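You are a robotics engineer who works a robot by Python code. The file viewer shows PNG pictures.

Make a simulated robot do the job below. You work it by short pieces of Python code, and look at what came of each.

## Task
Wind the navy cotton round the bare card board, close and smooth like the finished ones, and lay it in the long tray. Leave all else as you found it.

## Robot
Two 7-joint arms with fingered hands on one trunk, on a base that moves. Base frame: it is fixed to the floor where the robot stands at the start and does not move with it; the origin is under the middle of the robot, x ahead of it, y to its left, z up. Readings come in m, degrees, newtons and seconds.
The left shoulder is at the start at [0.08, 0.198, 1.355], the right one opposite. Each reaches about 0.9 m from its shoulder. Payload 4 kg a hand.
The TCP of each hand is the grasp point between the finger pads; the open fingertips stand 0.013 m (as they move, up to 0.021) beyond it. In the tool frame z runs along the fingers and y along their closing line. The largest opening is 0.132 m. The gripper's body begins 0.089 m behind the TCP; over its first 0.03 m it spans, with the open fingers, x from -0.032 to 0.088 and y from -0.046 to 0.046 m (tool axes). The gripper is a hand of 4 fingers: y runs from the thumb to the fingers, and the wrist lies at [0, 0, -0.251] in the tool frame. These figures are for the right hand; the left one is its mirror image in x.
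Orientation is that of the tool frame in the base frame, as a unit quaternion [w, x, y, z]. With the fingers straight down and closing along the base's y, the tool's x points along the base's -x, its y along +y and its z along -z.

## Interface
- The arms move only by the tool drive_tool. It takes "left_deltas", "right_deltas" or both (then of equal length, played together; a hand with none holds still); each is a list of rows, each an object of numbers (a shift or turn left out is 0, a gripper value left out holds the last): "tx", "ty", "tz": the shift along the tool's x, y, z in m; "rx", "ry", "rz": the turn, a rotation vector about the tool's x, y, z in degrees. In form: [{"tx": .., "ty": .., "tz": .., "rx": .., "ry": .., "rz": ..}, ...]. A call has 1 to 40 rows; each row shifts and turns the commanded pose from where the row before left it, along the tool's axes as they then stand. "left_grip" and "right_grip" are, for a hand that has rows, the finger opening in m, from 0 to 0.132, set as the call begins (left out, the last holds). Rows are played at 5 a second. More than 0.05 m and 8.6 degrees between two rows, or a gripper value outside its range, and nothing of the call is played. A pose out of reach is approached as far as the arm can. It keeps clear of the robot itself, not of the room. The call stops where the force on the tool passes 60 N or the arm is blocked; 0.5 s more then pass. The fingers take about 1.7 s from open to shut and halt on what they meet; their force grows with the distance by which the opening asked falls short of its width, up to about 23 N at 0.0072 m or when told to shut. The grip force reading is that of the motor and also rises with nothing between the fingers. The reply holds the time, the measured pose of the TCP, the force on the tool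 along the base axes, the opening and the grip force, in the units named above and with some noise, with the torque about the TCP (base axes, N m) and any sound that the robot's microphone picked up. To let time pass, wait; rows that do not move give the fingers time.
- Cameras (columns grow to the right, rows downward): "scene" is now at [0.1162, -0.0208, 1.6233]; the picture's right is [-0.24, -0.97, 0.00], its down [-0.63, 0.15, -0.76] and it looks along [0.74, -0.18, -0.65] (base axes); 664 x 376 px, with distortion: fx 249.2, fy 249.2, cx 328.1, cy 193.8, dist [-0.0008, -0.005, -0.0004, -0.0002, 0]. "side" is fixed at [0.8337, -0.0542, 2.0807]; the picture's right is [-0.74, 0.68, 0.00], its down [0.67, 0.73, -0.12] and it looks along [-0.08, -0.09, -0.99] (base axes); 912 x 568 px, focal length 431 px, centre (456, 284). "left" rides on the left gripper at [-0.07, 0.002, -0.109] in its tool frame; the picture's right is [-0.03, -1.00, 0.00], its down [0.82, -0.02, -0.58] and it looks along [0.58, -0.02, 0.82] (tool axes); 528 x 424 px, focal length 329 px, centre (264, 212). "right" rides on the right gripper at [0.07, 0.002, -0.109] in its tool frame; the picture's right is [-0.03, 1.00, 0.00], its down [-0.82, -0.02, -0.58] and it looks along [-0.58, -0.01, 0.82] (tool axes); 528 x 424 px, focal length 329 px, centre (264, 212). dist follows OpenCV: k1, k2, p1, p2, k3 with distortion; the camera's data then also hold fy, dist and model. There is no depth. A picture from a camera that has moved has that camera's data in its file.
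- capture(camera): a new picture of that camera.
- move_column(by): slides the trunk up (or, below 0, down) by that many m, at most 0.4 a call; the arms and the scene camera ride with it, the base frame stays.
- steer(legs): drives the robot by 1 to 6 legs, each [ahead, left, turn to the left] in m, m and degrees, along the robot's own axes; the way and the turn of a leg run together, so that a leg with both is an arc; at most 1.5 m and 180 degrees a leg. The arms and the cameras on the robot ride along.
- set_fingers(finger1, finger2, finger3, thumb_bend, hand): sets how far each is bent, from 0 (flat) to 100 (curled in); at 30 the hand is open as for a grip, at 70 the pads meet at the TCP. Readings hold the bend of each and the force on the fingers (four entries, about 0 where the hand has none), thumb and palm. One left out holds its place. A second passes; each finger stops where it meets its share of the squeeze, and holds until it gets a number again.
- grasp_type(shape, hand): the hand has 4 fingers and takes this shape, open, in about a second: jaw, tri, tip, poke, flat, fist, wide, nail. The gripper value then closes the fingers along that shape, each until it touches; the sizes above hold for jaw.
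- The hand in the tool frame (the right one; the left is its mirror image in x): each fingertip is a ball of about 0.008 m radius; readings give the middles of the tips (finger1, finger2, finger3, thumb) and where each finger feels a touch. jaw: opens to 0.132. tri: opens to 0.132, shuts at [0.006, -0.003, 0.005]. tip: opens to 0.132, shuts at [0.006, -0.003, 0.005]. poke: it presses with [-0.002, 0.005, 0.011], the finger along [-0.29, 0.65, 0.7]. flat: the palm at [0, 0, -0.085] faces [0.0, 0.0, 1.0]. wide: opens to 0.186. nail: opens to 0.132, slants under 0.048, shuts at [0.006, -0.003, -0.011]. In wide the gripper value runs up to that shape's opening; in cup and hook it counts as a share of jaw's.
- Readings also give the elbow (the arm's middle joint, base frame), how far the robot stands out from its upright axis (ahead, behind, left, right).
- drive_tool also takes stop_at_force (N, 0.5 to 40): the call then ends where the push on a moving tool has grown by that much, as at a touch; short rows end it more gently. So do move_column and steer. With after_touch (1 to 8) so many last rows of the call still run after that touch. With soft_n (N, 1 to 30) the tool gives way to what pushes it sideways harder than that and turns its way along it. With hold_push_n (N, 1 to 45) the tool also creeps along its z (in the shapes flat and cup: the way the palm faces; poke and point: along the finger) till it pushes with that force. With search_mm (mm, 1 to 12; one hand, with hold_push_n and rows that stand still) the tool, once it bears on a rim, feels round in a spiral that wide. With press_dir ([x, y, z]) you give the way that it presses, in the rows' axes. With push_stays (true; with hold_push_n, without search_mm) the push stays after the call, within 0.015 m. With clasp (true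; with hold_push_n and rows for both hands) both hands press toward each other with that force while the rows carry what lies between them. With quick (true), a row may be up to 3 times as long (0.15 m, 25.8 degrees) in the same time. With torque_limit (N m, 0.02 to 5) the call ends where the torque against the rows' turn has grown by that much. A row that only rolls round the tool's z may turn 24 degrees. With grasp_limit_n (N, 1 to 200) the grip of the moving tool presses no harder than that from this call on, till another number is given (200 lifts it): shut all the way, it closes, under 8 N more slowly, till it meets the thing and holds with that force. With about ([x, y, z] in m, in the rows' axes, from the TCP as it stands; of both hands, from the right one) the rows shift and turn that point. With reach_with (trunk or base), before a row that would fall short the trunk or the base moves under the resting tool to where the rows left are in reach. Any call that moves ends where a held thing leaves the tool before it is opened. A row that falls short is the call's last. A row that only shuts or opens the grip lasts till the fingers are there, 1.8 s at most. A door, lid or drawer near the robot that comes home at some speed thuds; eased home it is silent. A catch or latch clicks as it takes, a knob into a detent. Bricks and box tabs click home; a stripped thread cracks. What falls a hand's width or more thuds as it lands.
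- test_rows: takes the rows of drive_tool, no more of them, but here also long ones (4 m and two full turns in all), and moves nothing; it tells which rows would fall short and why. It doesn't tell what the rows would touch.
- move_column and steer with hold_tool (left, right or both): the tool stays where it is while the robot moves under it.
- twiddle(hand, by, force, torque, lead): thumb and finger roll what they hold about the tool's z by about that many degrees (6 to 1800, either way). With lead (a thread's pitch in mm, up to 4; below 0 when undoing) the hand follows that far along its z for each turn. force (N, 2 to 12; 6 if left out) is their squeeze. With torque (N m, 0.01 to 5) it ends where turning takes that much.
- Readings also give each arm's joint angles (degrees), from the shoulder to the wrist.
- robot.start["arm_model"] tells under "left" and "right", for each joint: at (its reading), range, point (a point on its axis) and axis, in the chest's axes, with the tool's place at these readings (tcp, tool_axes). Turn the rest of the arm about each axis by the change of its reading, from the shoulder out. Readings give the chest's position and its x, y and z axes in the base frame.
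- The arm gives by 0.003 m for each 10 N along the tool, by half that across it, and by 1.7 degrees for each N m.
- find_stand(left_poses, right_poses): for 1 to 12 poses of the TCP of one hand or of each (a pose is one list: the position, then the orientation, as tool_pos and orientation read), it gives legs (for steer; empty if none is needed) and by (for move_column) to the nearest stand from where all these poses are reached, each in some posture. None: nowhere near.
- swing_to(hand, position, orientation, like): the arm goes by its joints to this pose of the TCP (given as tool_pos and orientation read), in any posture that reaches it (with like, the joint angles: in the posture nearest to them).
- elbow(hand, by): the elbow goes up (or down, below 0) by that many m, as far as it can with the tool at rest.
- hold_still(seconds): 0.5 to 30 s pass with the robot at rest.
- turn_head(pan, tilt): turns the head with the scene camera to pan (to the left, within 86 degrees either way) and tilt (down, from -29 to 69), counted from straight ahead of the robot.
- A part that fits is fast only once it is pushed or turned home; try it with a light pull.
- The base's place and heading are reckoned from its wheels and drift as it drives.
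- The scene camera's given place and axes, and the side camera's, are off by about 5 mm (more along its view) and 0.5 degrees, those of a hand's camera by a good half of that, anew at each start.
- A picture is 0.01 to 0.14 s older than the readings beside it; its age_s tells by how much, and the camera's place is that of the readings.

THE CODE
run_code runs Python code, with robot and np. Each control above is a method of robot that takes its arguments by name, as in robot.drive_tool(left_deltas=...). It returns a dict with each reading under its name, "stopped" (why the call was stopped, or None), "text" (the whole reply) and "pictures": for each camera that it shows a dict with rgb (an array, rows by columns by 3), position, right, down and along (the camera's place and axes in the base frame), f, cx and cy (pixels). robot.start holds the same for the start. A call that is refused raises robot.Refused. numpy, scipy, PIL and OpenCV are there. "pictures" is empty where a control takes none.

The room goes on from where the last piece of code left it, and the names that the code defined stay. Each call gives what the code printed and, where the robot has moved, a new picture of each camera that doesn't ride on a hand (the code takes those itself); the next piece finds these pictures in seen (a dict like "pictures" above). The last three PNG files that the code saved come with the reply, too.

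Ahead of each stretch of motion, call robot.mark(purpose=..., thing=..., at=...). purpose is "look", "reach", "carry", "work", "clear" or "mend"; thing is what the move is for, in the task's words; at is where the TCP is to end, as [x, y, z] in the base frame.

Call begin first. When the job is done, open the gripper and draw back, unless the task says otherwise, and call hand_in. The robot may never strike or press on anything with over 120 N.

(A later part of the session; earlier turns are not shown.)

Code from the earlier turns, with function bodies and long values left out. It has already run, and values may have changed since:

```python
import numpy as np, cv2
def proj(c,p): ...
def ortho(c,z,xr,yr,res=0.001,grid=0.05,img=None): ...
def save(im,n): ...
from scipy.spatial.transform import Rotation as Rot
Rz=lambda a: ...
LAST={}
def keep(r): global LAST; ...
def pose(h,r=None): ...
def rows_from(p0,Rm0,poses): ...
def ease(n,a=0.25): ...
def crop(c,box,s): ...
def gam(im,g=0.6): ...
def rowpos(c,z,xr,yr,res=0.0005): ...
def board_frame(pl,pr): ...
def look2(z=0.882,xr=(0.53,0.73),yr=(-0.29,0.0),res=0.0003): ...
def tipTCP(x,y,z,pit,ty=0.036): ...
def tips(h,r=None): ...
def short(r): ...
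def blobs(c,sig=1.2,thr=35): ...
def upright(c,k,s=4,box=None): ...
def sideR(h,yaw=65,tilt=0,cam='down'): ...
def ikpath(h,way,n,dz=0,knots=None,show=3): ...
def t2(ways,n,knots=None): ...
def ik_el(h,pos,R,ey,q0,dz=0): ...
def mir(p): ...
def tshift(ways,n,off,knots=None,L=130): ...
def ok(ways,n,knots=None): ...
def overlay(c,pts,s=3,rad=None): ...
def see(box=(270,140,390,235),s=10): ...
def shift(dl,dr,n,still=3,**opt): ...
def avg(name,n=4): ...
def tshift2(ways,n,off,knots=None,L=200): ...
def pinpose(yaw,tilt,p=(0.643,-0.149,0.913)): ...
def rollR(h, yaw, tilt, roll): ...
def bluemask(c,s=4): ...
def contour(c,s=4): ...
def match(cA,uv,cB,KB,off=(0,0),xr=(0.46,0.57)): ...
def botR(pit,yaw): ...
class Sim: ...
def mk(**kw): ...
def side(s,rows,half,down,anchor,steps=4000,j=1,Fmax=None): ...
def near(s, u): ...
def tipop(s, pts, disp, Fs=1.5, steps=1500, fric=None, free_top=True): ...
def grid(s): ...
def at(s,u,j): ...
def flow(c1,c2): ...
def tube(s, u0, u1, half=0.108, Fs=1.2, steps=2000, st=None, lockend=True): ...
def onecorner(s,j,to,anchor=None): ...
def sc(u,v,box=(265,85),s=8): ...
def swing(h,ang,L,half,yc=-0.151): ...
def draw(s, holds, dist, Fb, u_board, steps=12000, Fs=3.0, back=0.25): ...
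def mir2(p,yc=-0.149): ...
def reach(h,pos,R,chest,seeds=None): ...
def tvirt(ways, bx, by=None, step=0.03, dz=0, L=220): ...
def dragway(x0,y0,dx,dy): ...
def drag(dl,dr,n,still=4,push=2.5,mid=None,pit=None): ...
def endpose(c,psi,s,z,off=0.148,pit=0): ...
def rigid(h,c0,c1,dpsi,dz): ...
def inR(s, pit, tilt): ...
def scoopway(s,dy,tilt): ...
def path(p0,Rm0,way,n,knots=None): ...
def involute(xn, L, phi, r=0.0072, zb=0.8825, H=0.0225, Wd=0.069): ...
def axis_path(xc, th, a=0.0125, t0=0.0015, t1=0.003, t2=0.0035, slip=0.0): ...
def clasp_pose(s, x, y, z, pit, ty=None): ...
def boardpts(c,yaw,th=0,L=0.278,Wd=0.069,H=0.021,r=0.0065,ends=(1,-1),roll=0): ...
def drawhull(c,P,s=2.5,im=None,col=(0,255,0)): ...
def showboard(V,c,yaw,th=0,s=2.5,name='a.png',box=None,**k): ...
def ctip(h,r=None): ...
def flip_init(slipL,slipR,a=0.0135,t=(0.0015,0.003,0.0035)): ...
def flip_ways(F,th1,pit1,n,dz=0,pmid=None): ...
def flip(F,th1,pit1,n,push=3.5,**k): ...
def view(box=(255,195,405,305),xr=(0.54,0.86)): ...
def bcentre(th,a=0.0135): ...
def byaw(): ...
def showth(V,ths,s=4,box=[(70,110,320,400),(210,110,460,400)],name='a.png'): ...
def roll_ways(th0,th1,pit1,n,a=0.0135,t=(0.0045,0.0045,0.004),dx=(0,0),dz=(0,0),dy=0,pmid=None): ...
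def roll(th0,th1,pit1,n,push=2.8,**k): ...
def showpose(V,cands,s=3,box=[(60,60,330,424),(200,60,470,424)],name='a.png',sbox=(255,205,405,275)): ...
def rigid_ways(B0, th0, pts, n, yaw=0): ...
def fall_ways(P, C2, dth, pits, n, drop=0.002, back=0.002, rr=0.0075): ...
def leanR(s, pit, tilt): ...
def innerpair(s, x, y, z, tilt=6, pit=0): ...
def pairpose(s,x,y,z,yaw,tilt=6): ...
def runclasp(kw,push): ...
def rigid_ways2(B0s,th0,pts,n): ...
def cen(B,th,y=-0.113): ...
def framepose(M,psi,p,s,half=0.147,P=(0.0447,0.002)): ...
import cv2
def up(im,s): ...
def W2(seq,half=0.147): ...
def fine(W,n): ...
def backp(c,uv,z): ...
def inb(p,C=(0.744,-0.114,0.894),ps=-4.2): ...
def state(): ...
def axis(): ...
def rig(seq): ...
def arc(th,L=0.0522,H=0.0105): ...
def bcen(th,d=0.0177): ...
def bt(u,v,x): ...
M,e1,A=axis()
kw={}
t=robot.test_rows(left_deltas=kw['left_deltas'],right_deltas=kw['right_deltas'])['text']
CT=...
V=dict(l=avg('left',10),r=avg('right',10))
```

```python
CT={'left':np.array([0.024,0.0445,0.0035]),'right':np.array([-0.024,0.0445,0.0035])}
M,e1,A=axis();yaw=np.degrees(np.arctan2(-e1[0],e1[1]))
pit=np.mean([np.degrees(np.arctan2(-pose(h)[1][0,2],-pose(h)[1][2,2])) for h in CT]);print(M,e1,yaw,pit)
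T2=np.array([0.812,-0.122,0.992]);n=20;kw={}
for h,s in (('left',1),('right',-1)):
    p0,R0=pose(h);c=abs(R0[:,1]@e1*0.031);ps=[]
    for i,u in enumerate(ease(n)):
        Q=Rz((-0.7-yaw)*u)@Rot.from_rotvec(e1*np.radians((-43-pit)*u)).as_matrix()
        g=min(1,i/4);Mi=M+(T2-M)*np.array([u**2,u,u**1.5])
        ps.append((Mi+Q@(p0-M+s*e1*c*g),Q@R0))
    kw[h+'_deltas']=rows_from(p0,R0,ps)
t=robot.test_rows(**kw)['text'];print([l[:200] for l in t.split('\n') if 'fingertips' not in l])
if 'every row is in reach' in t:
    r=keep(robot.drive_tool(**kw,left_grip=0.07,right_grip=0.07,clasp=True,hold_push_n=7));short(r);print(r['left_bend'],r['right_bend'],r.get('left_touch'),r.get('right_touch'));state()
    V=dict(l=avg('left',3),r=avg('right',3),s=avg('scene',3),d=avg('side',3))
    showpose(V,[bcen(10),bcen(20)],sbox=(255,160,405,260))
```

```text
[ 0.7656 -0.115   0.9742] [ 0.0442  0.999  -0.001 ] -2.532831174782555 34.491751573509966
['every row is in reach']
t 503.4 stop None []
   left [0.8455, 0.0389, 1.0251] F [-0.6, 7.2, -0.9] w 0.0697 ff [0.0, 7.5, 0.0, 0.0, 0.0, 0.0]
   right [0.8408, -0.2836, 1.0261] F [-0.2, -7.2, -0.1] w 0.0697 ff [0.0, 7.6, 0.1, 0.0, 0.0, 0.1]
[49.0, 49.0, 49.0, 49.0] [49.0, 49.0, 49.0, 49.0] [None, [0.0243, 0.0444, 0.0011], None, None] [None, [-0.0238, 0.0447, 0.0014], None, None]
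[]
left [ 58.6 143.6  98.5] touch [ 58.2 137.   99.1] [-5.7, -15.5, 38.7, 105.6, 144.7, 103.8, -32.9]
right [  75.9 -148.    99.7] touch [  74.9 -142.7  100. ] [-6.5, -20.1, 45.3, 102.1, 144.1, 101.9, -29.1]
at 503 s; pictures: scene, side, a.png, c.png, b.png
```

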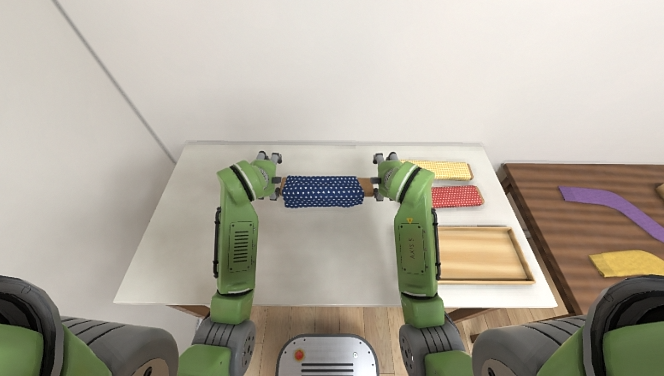

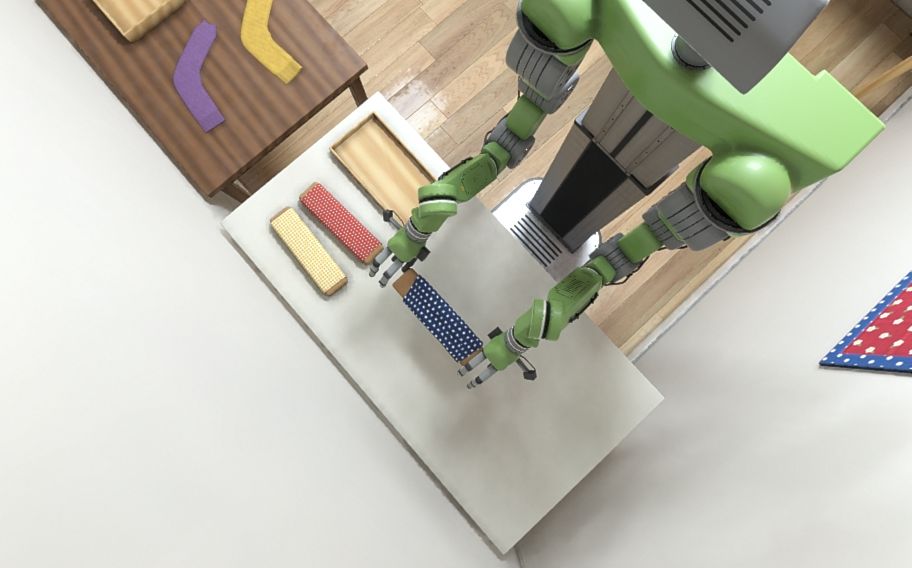

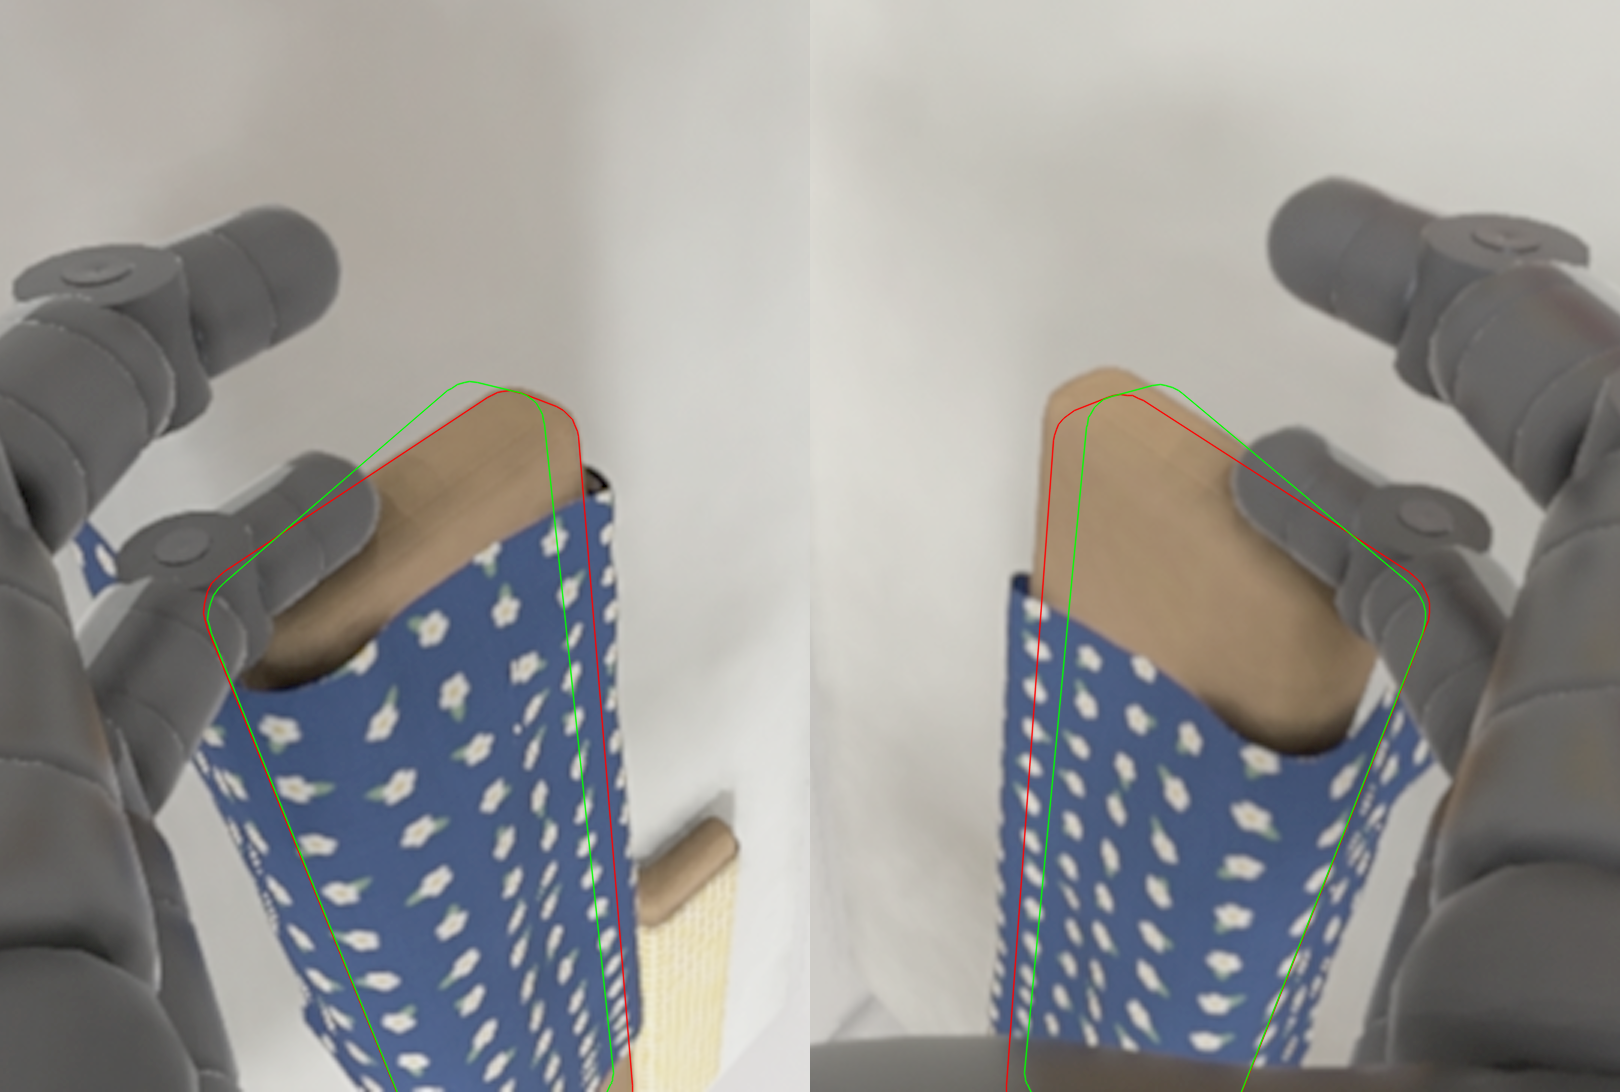

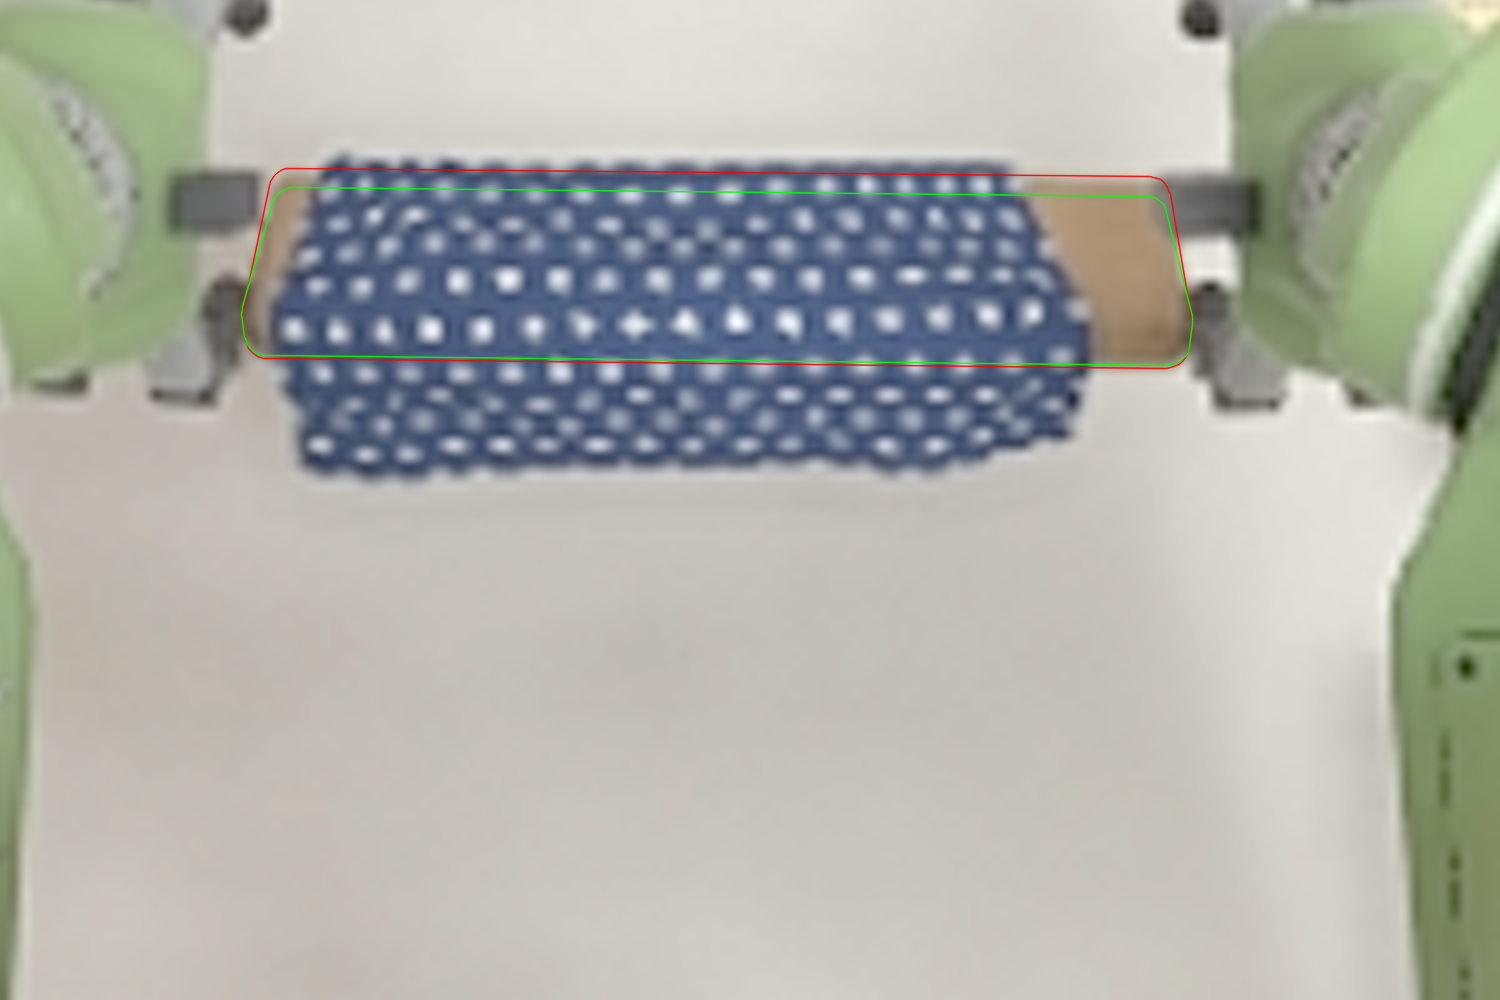

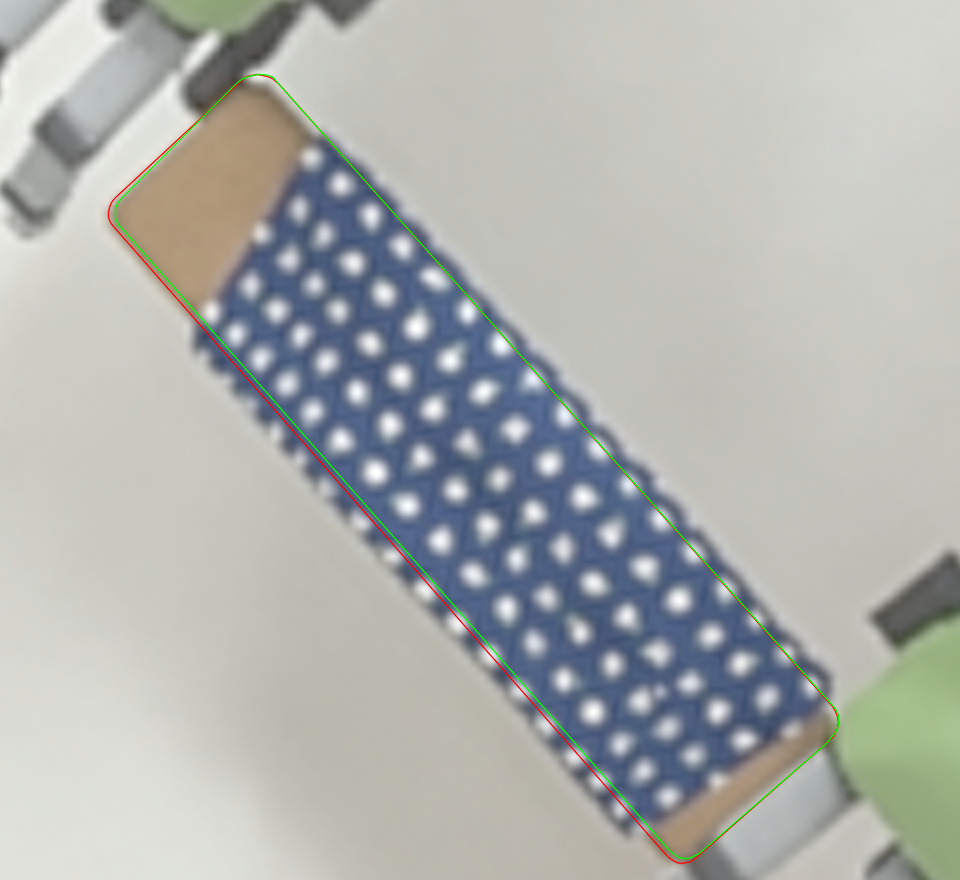

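```python
V=dict(l=avg('left',10),r=avg('right',10),s=avg('scene',10));V41=V
save(np.hstack([gam(crop(V['l'],(110,190,290,424),4.7),0.7),gam(crop(V['r'],(250,190,430,424),4.7),0.7)]),'a.png')
save(gam(crop(V['s'],(272,168,380,214),14),0.7),'b.png')
```

```text
at 503 s; pictures: a.png, b.png
```

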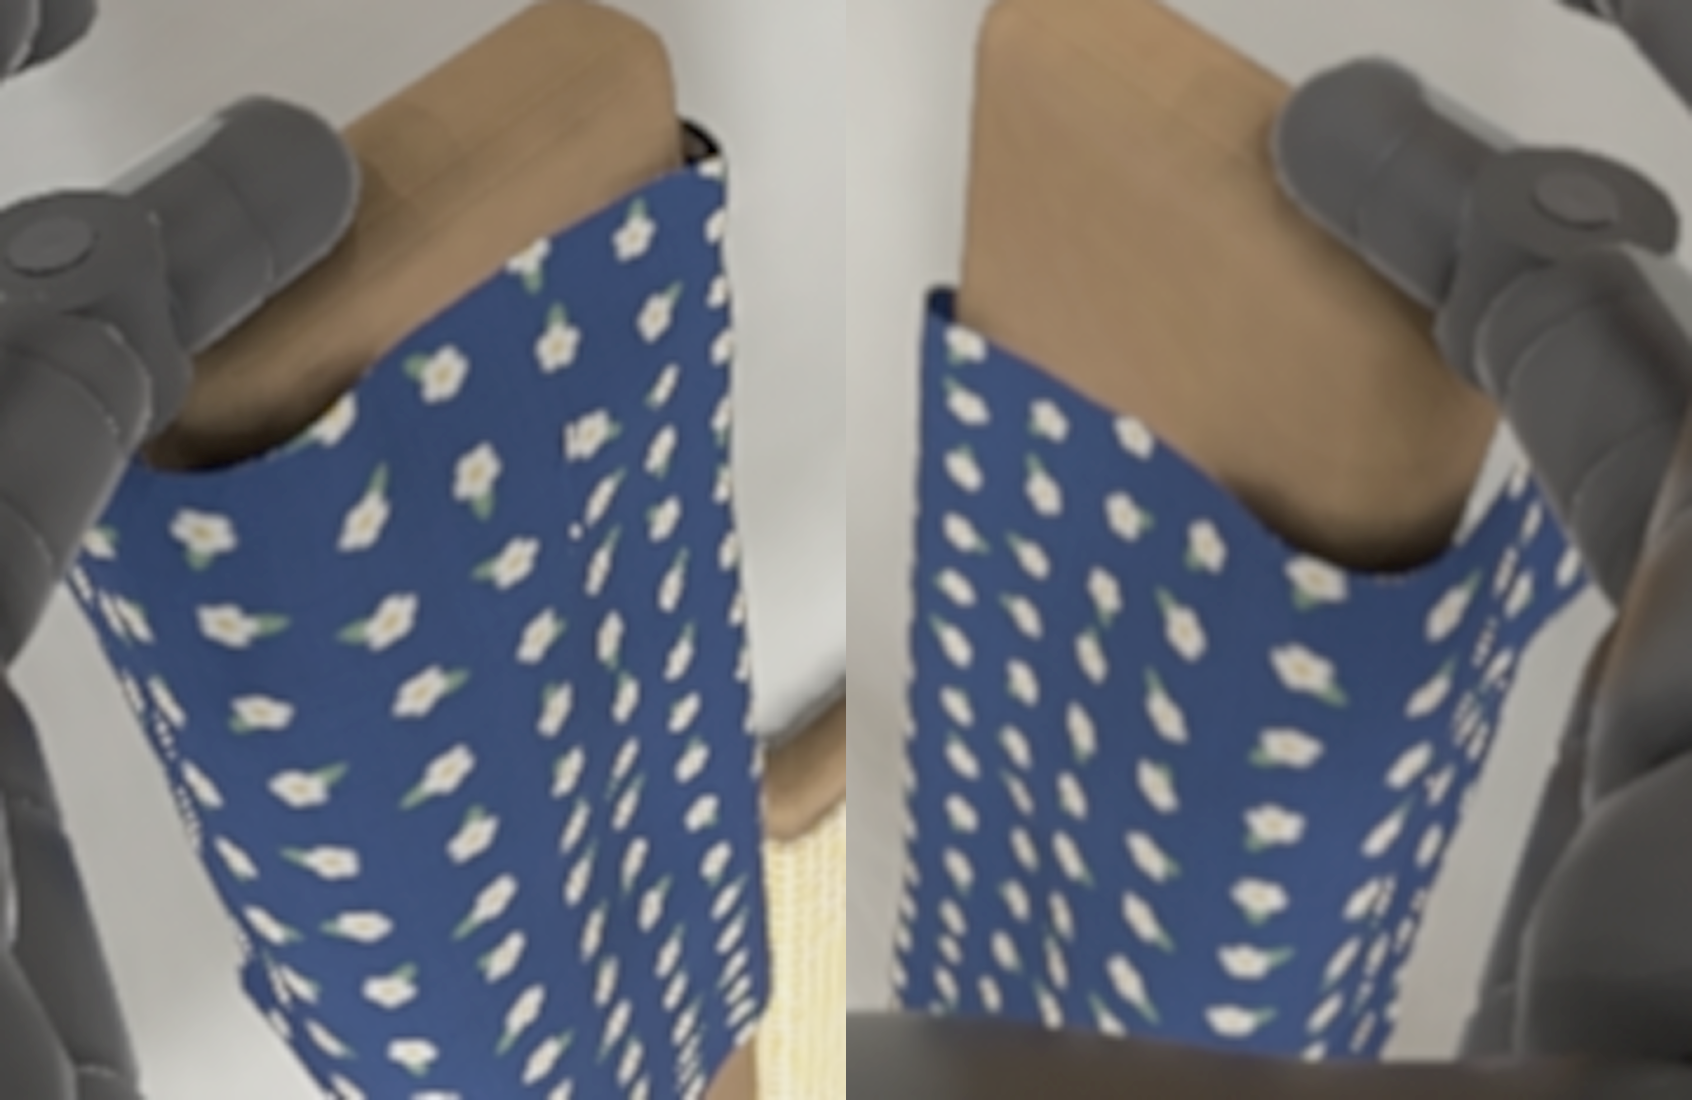

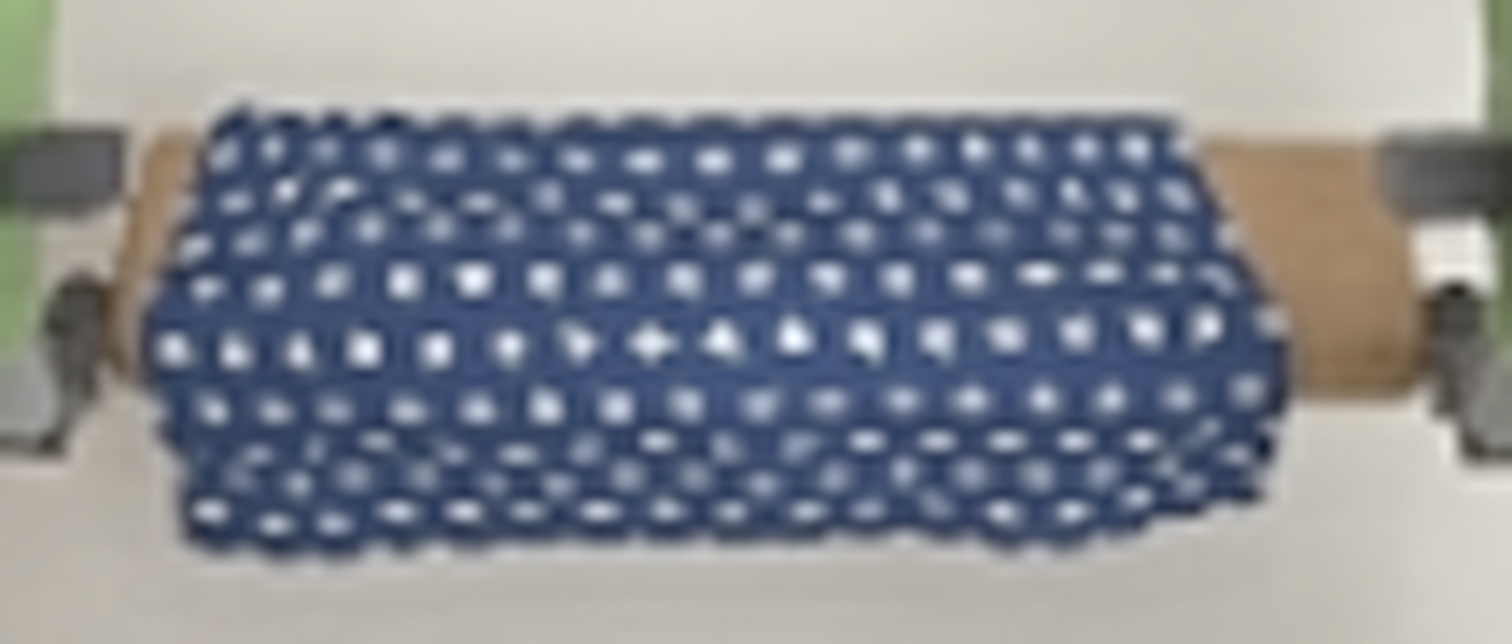

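```python
M,e1,A=axis();print(M,e1)
def rigposes(seq):
    M,e,_=axis();W={}
    for h in CT:
        p0,R0=pose(h);W[h]=[]
        for Mi,dp,dy in seq:
            Q=Rz(dy)@Rot.from_rotvec(e*np.radians(dp)).as_matrix();W[h].append((np.array(Mi)+Q@(p0-M),Q@R0))
    return W
from scipy.interpolate import PchipInterpolator
def sweep(M,X,Y,Z,dp=-8,dy=0,n=18):
    way=np.array([M,[X+0.066,Y,Z+0.052],[X+0.043,Y,Z+0.033],[X+0.023,Y,Z+0.019],[X+0.007,Y,Z+0.008],[X+0.001,Y,Z+0.002],[X,Y,Z]])
    d=np.r_[0,np.cumsum(np.linalg.norm(np.diff(way,axis=0),axis=1))];d/=d[-1];F=PchipInterpolator(d,way)
    return [(F(min(u,1)),dp*min(1,u/0.8),dy*min(1,u/0.35)) for u in ease(n,0.3)]
b0=LAST['robot x, y, heading']
for b,by in ((0.20,-0.505),(0.18,-0.505),(0.21,-0.515),(0.19,-0.495)):
    Ms=M+[b-b0[0],by-b0[1],0]
    print(by,end=' ');tvirt(rigposes(sweep(Ms,0.637,-0.511,0.899)),b,by,L=150)
```

```text
[ 0.8118 -0.1215  0.9919] [ 0.0138  0.9999 -0.0046]
-0.505 0.2 OK
-0.505 0.18 OK
-0.515 0.21 OK
-0.495 0.19 OK
at 503 s; pictures: scene, side
```

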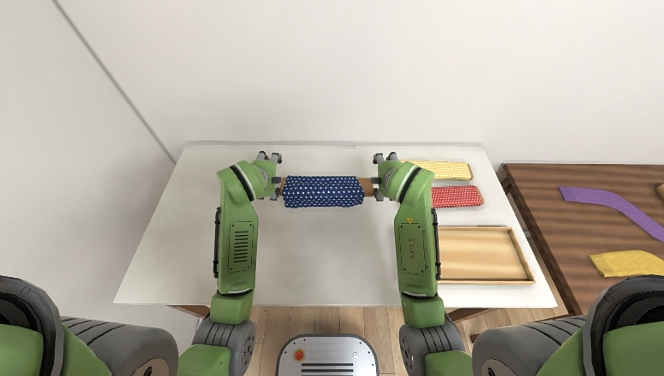

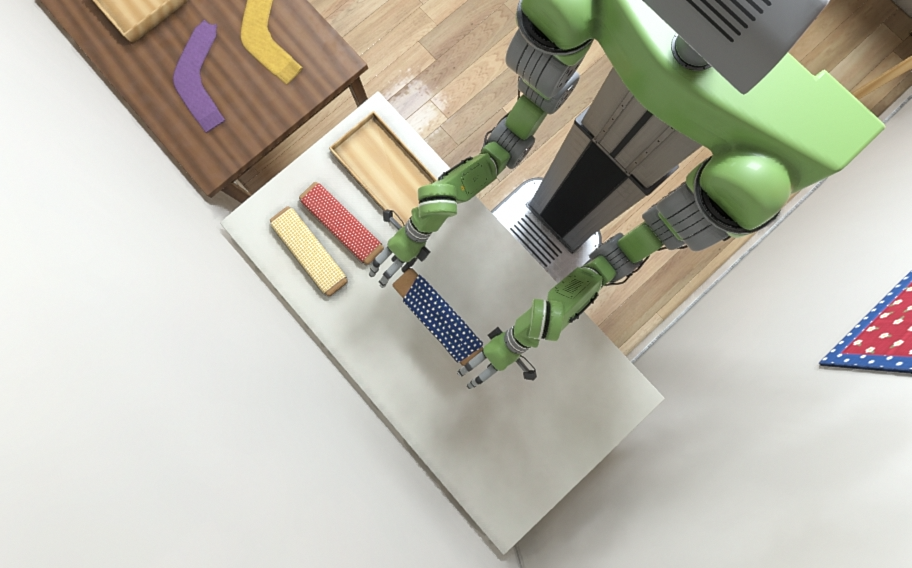

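```python
robot.mark(purpose='carry',thing='wound navy bolt to the long tray',at=[0.672,-0.673,0.929])
for h in ('left','right'): r=keep(robot.set_fingers(finger1=68,hand=h))
short(r);print(r['left_bend'],r['right_bend'])
if min(r['left_finger forces'][1],r['right_finger forces'][1])>4:
    r=keep(robot.steer(legs=[[-0.082,-0.389,0]]));short(r);print(r['robot x, y, heading'],r['left_bend'],r['right_bend'],r.get('left_touch'),r.get('right_touch'));print(axis())
V=dict(l=avg('left',4),r=avg('right',4),s=avg('scene',6),d=avg('side',6));V42=V
save(np.hstack([up(gam(V['l']['rgb']),1.6),up(gam(V['r']['rgb']),1.6)]),'a.png')
save(gam(crop(V['s'],(215,160,440,300),7)),'b.png')
save(gam(ortho(V['d'],0.901,(0.52,0.92),(-0.78,-0.24),res=0.0004,grid=0.02)),'c.png')
```

```text
t 505.9 stop None []
   left [0.8457, 0.0389, 1.0248] F [-0.6, 6.9, -0.8] w 0.0393 ff [0.0, 7.4, 0.0, 0.1, 0.0, 0.0]
   right [0.8408, -0.2835, 1.026] F [0.2, -7.0, -1.0] w 0.0538 ff [0.0, 7.4, 0.0, 0.0, 0.0, 0.0]
[68.0, 48.0, 49.0, 49.0] [59.0, 49.0, 49.0, 49.0]
t 520.4 stop None []
   left [0.7638, -0.3548, 1.0253] F [-0.9, 6.6, -0.5] w 0.0393 ff [0.1, 6.8, 0.0, 0.0, 0.1, 0.1]
   right [0.7594, -0.6783, 1.0263] F [-0.1, -6.8, 0.0] w 0.0395 ff [0.0, 6.7, 0.0, 0.0, 0.0, 0.0]
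[0.1964, -0.5156, 0.1] [68.0, 44.0, 49.0, 49.0] [68.0, 48.0, 49.0, 49.0] [None, [0.0241, 0.0509, 0.0003], None, None] [None, [-0.0249, 0.0477, 0.0011], None, None]
(array([ 0.7302, -0.5156,  0.9921]), array([ 0.0125,  0.9999, -0.005 ]), {'left': array([ 0.7319, -0.375 ,  0.9914]), 'right': array([ 0.7284, -0.6562,  0.9928])})
at 521 s; pictures: scene, side, a.png, b.png, c.png
```

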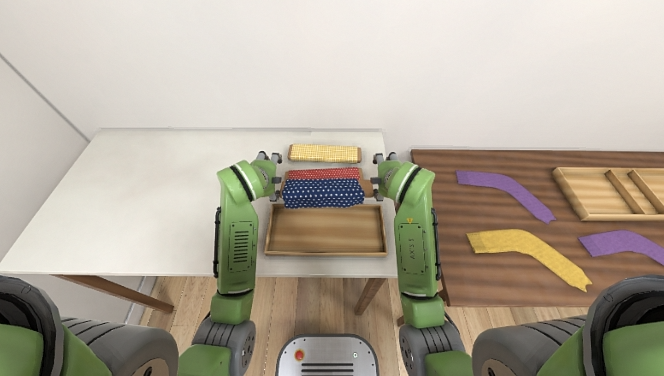

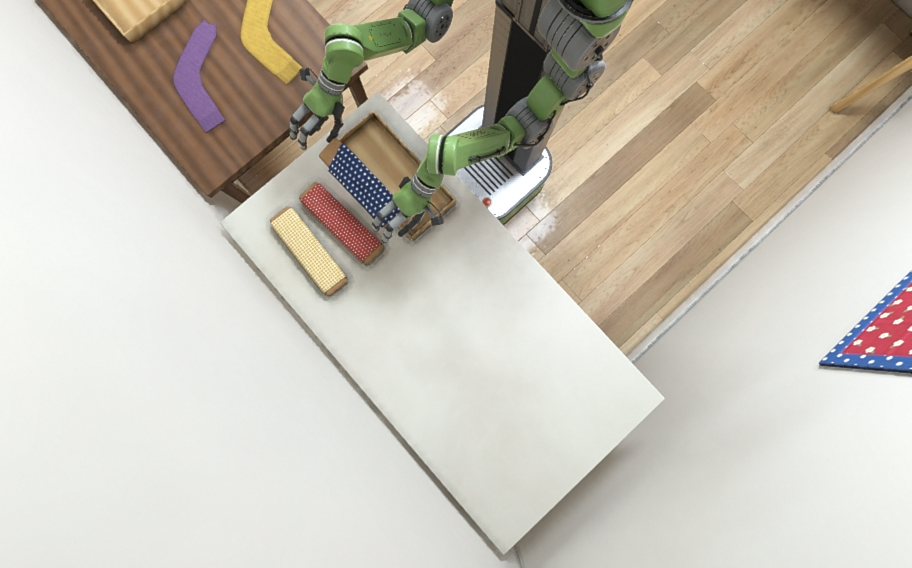

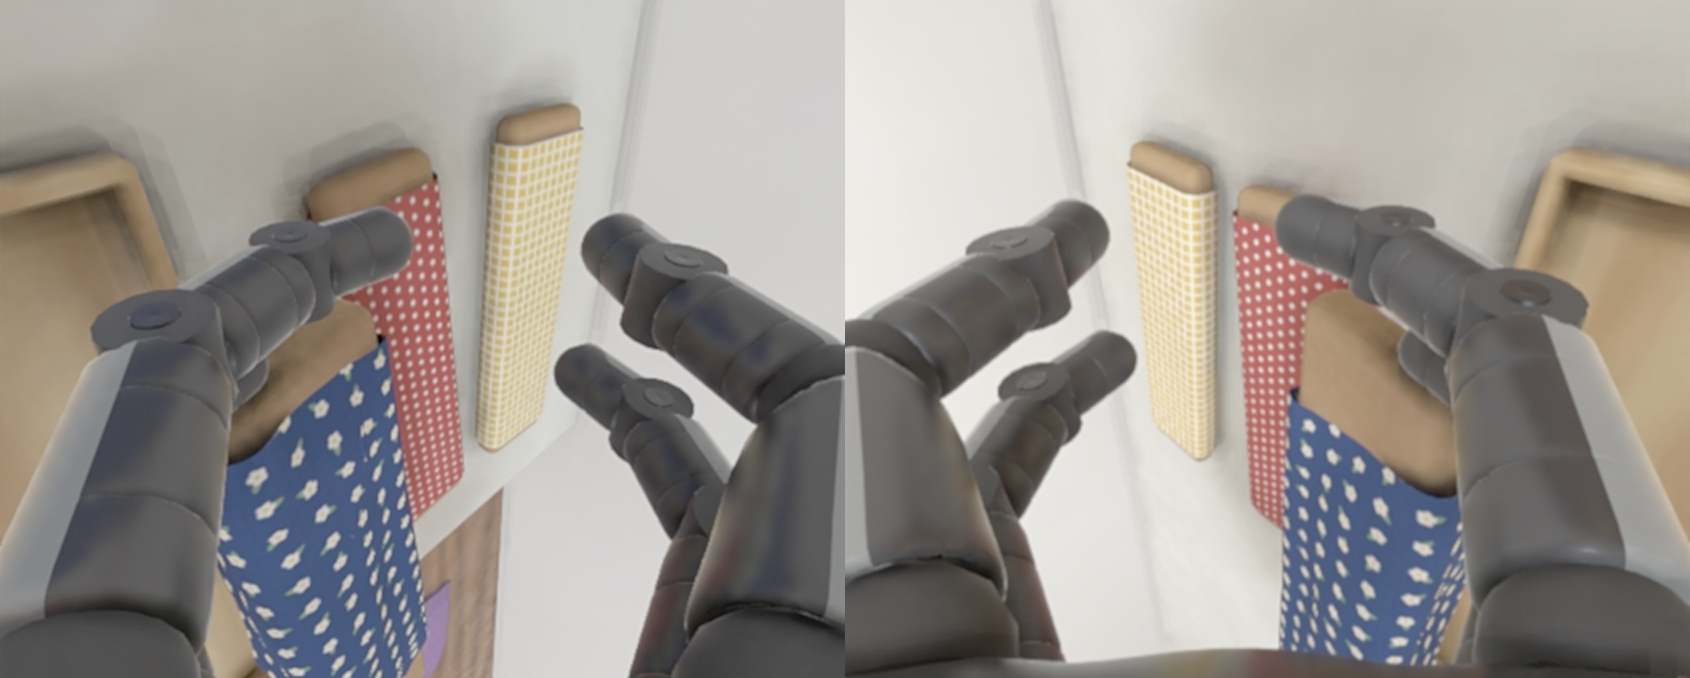

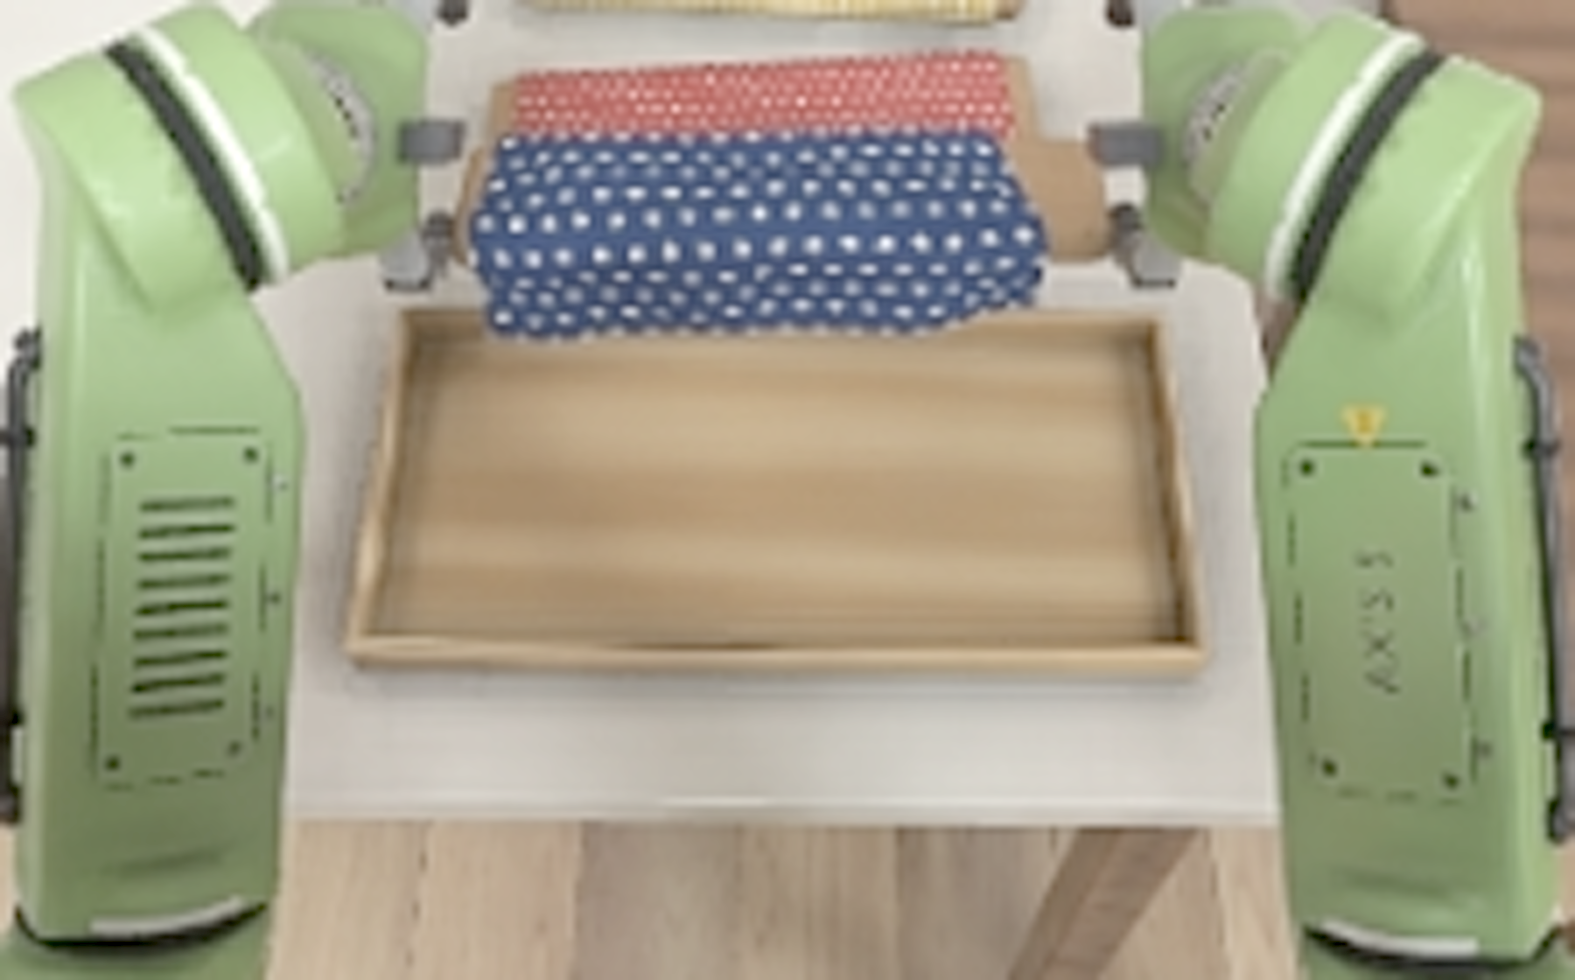

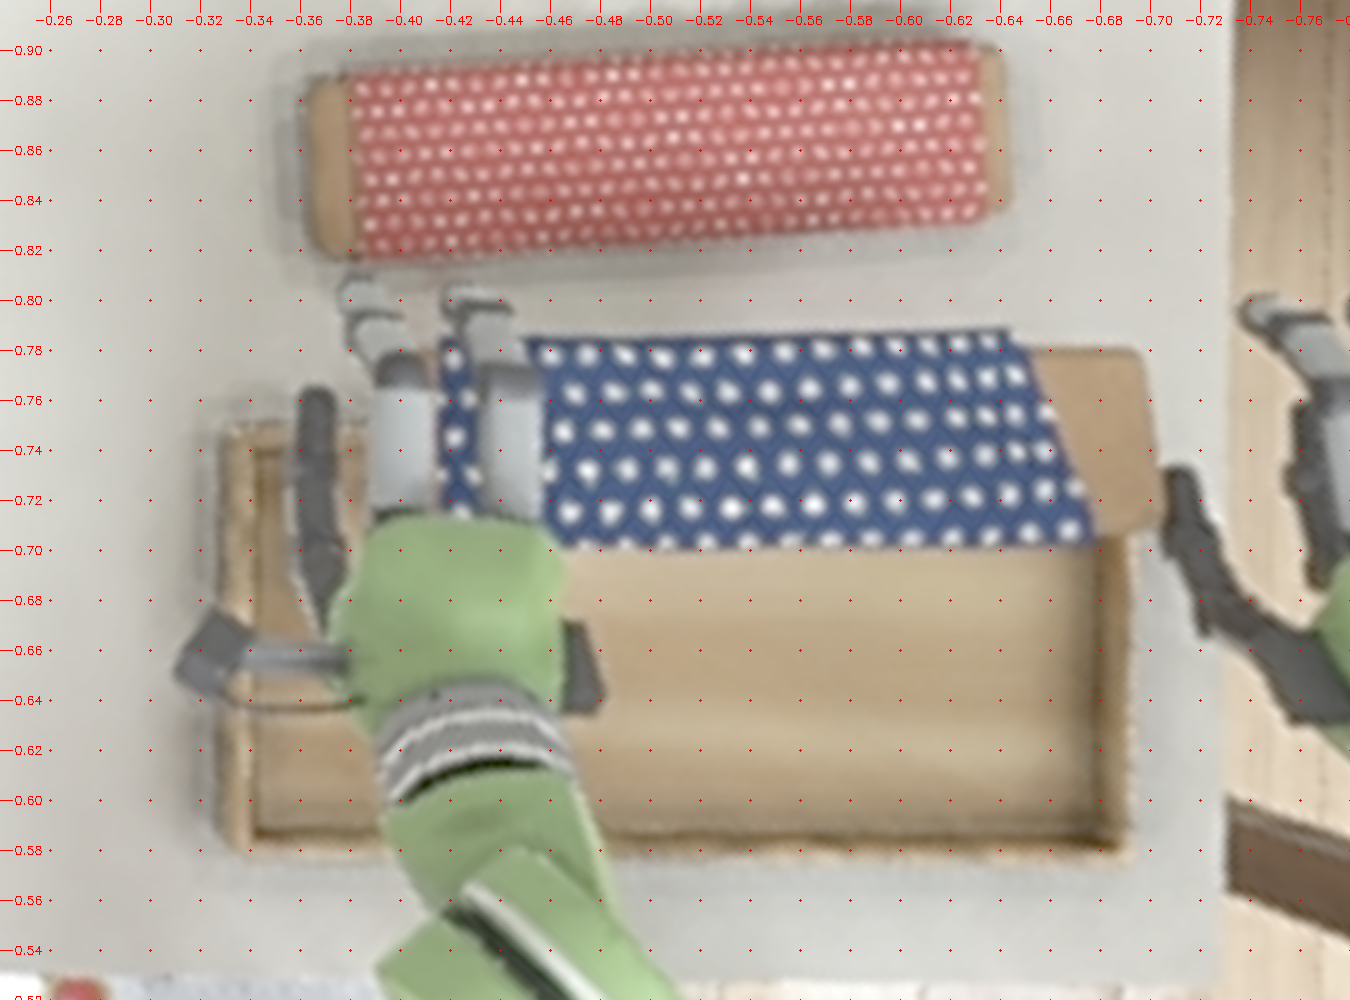

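```python
CT={h:np.array(LAST[h+'_touch'][1]) for h in ('left','right')}
M,e1,A=axis();print(M,e1,np.degrees(np.arctan2(-e1[0],e1[1])),LAST['left_fingertips'][1],LAST['right_fingertips'][1])
S=dict(V['s']);S['cx']-=1.7;S['cy']-=2.8
def drawtray(c,s,C,yaw,zt=0.901,zf=0.886,Lo=0.181,Wo=0.0855,t=0.008,im=None):
    im=np.ascontiguousarray(up(gam(c['rgb'],0.8),s)) if im is None else im
    for (a,b,z),col in (((Wo,Lo,zt),(255,0,0)),((Wo-t,Lo-t,zt),(255,0,0)),((Wo-t,Lo-t,zf),(0,0,255)),((Wo,Lo,0.881),(0,160,0))):
        cs=np.array([[a,b,0],[a,-b,0],[-a,-b,0],[-a,b,0],[a,b,0]])@Rz(yaw).T+[C[0],C[1],z]
        P=np.concatenate([np.linspace(cs[i],cs[i+1],40) for i in range(4)])
        g=(P-np.array(c['position']))@np.array(c['along'])>0.03
        uv=(proj(c,P)+0.5)*s-0.5
        for i in range(len(P)-1):
            if g[i] and g[i+1] and np.abs(uv[i:i+2]).max()<1e4: cv2.line(im,tuple(int(round(v)) for v in uv[i]),tuple(int(round(v)) for v in uv[i+1]),col,1)
    return im
TC=(0.657,-0.511);TY=-0.7
save(drawtray(S,11,TC,TY)[195*11:265*11,255*11:398*11],'b.png')
a=drawtray(V['l'],6,TC,TY)[80*6:260*6,0:135*6];b=drawtray(V['r'],6,TC,TY)[80*6:260*6,393*6:528*6]
save(np.hstack([a,b]),'a.png')
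ims=[]
for q,bx_ in zip('lr',[(110,150,290,424),(250,150,430,424)]):
    im=None
    for th,col in ((10,(255,0,0)),(18,(0,255,0))): im=drawhull(V[q],boardpts(*bcen(th)),4,im,col)
    ims.append(im[bx_[1]*4:bx_[3]*4,bx_[0]*4:bx_[2]*4])
save(np.hstack(ims),'c.png')
```

```text
[ 0.7248 -0.5149  0.9909] [ 0.0024  0.9999 -0.0106] -0.1360855111184472 [0.0187, 0.0496, 0.0048] [-0.0175, 0.0454, 0.0057]
at 521 s; pictures: b.png, a.png, c.png
```

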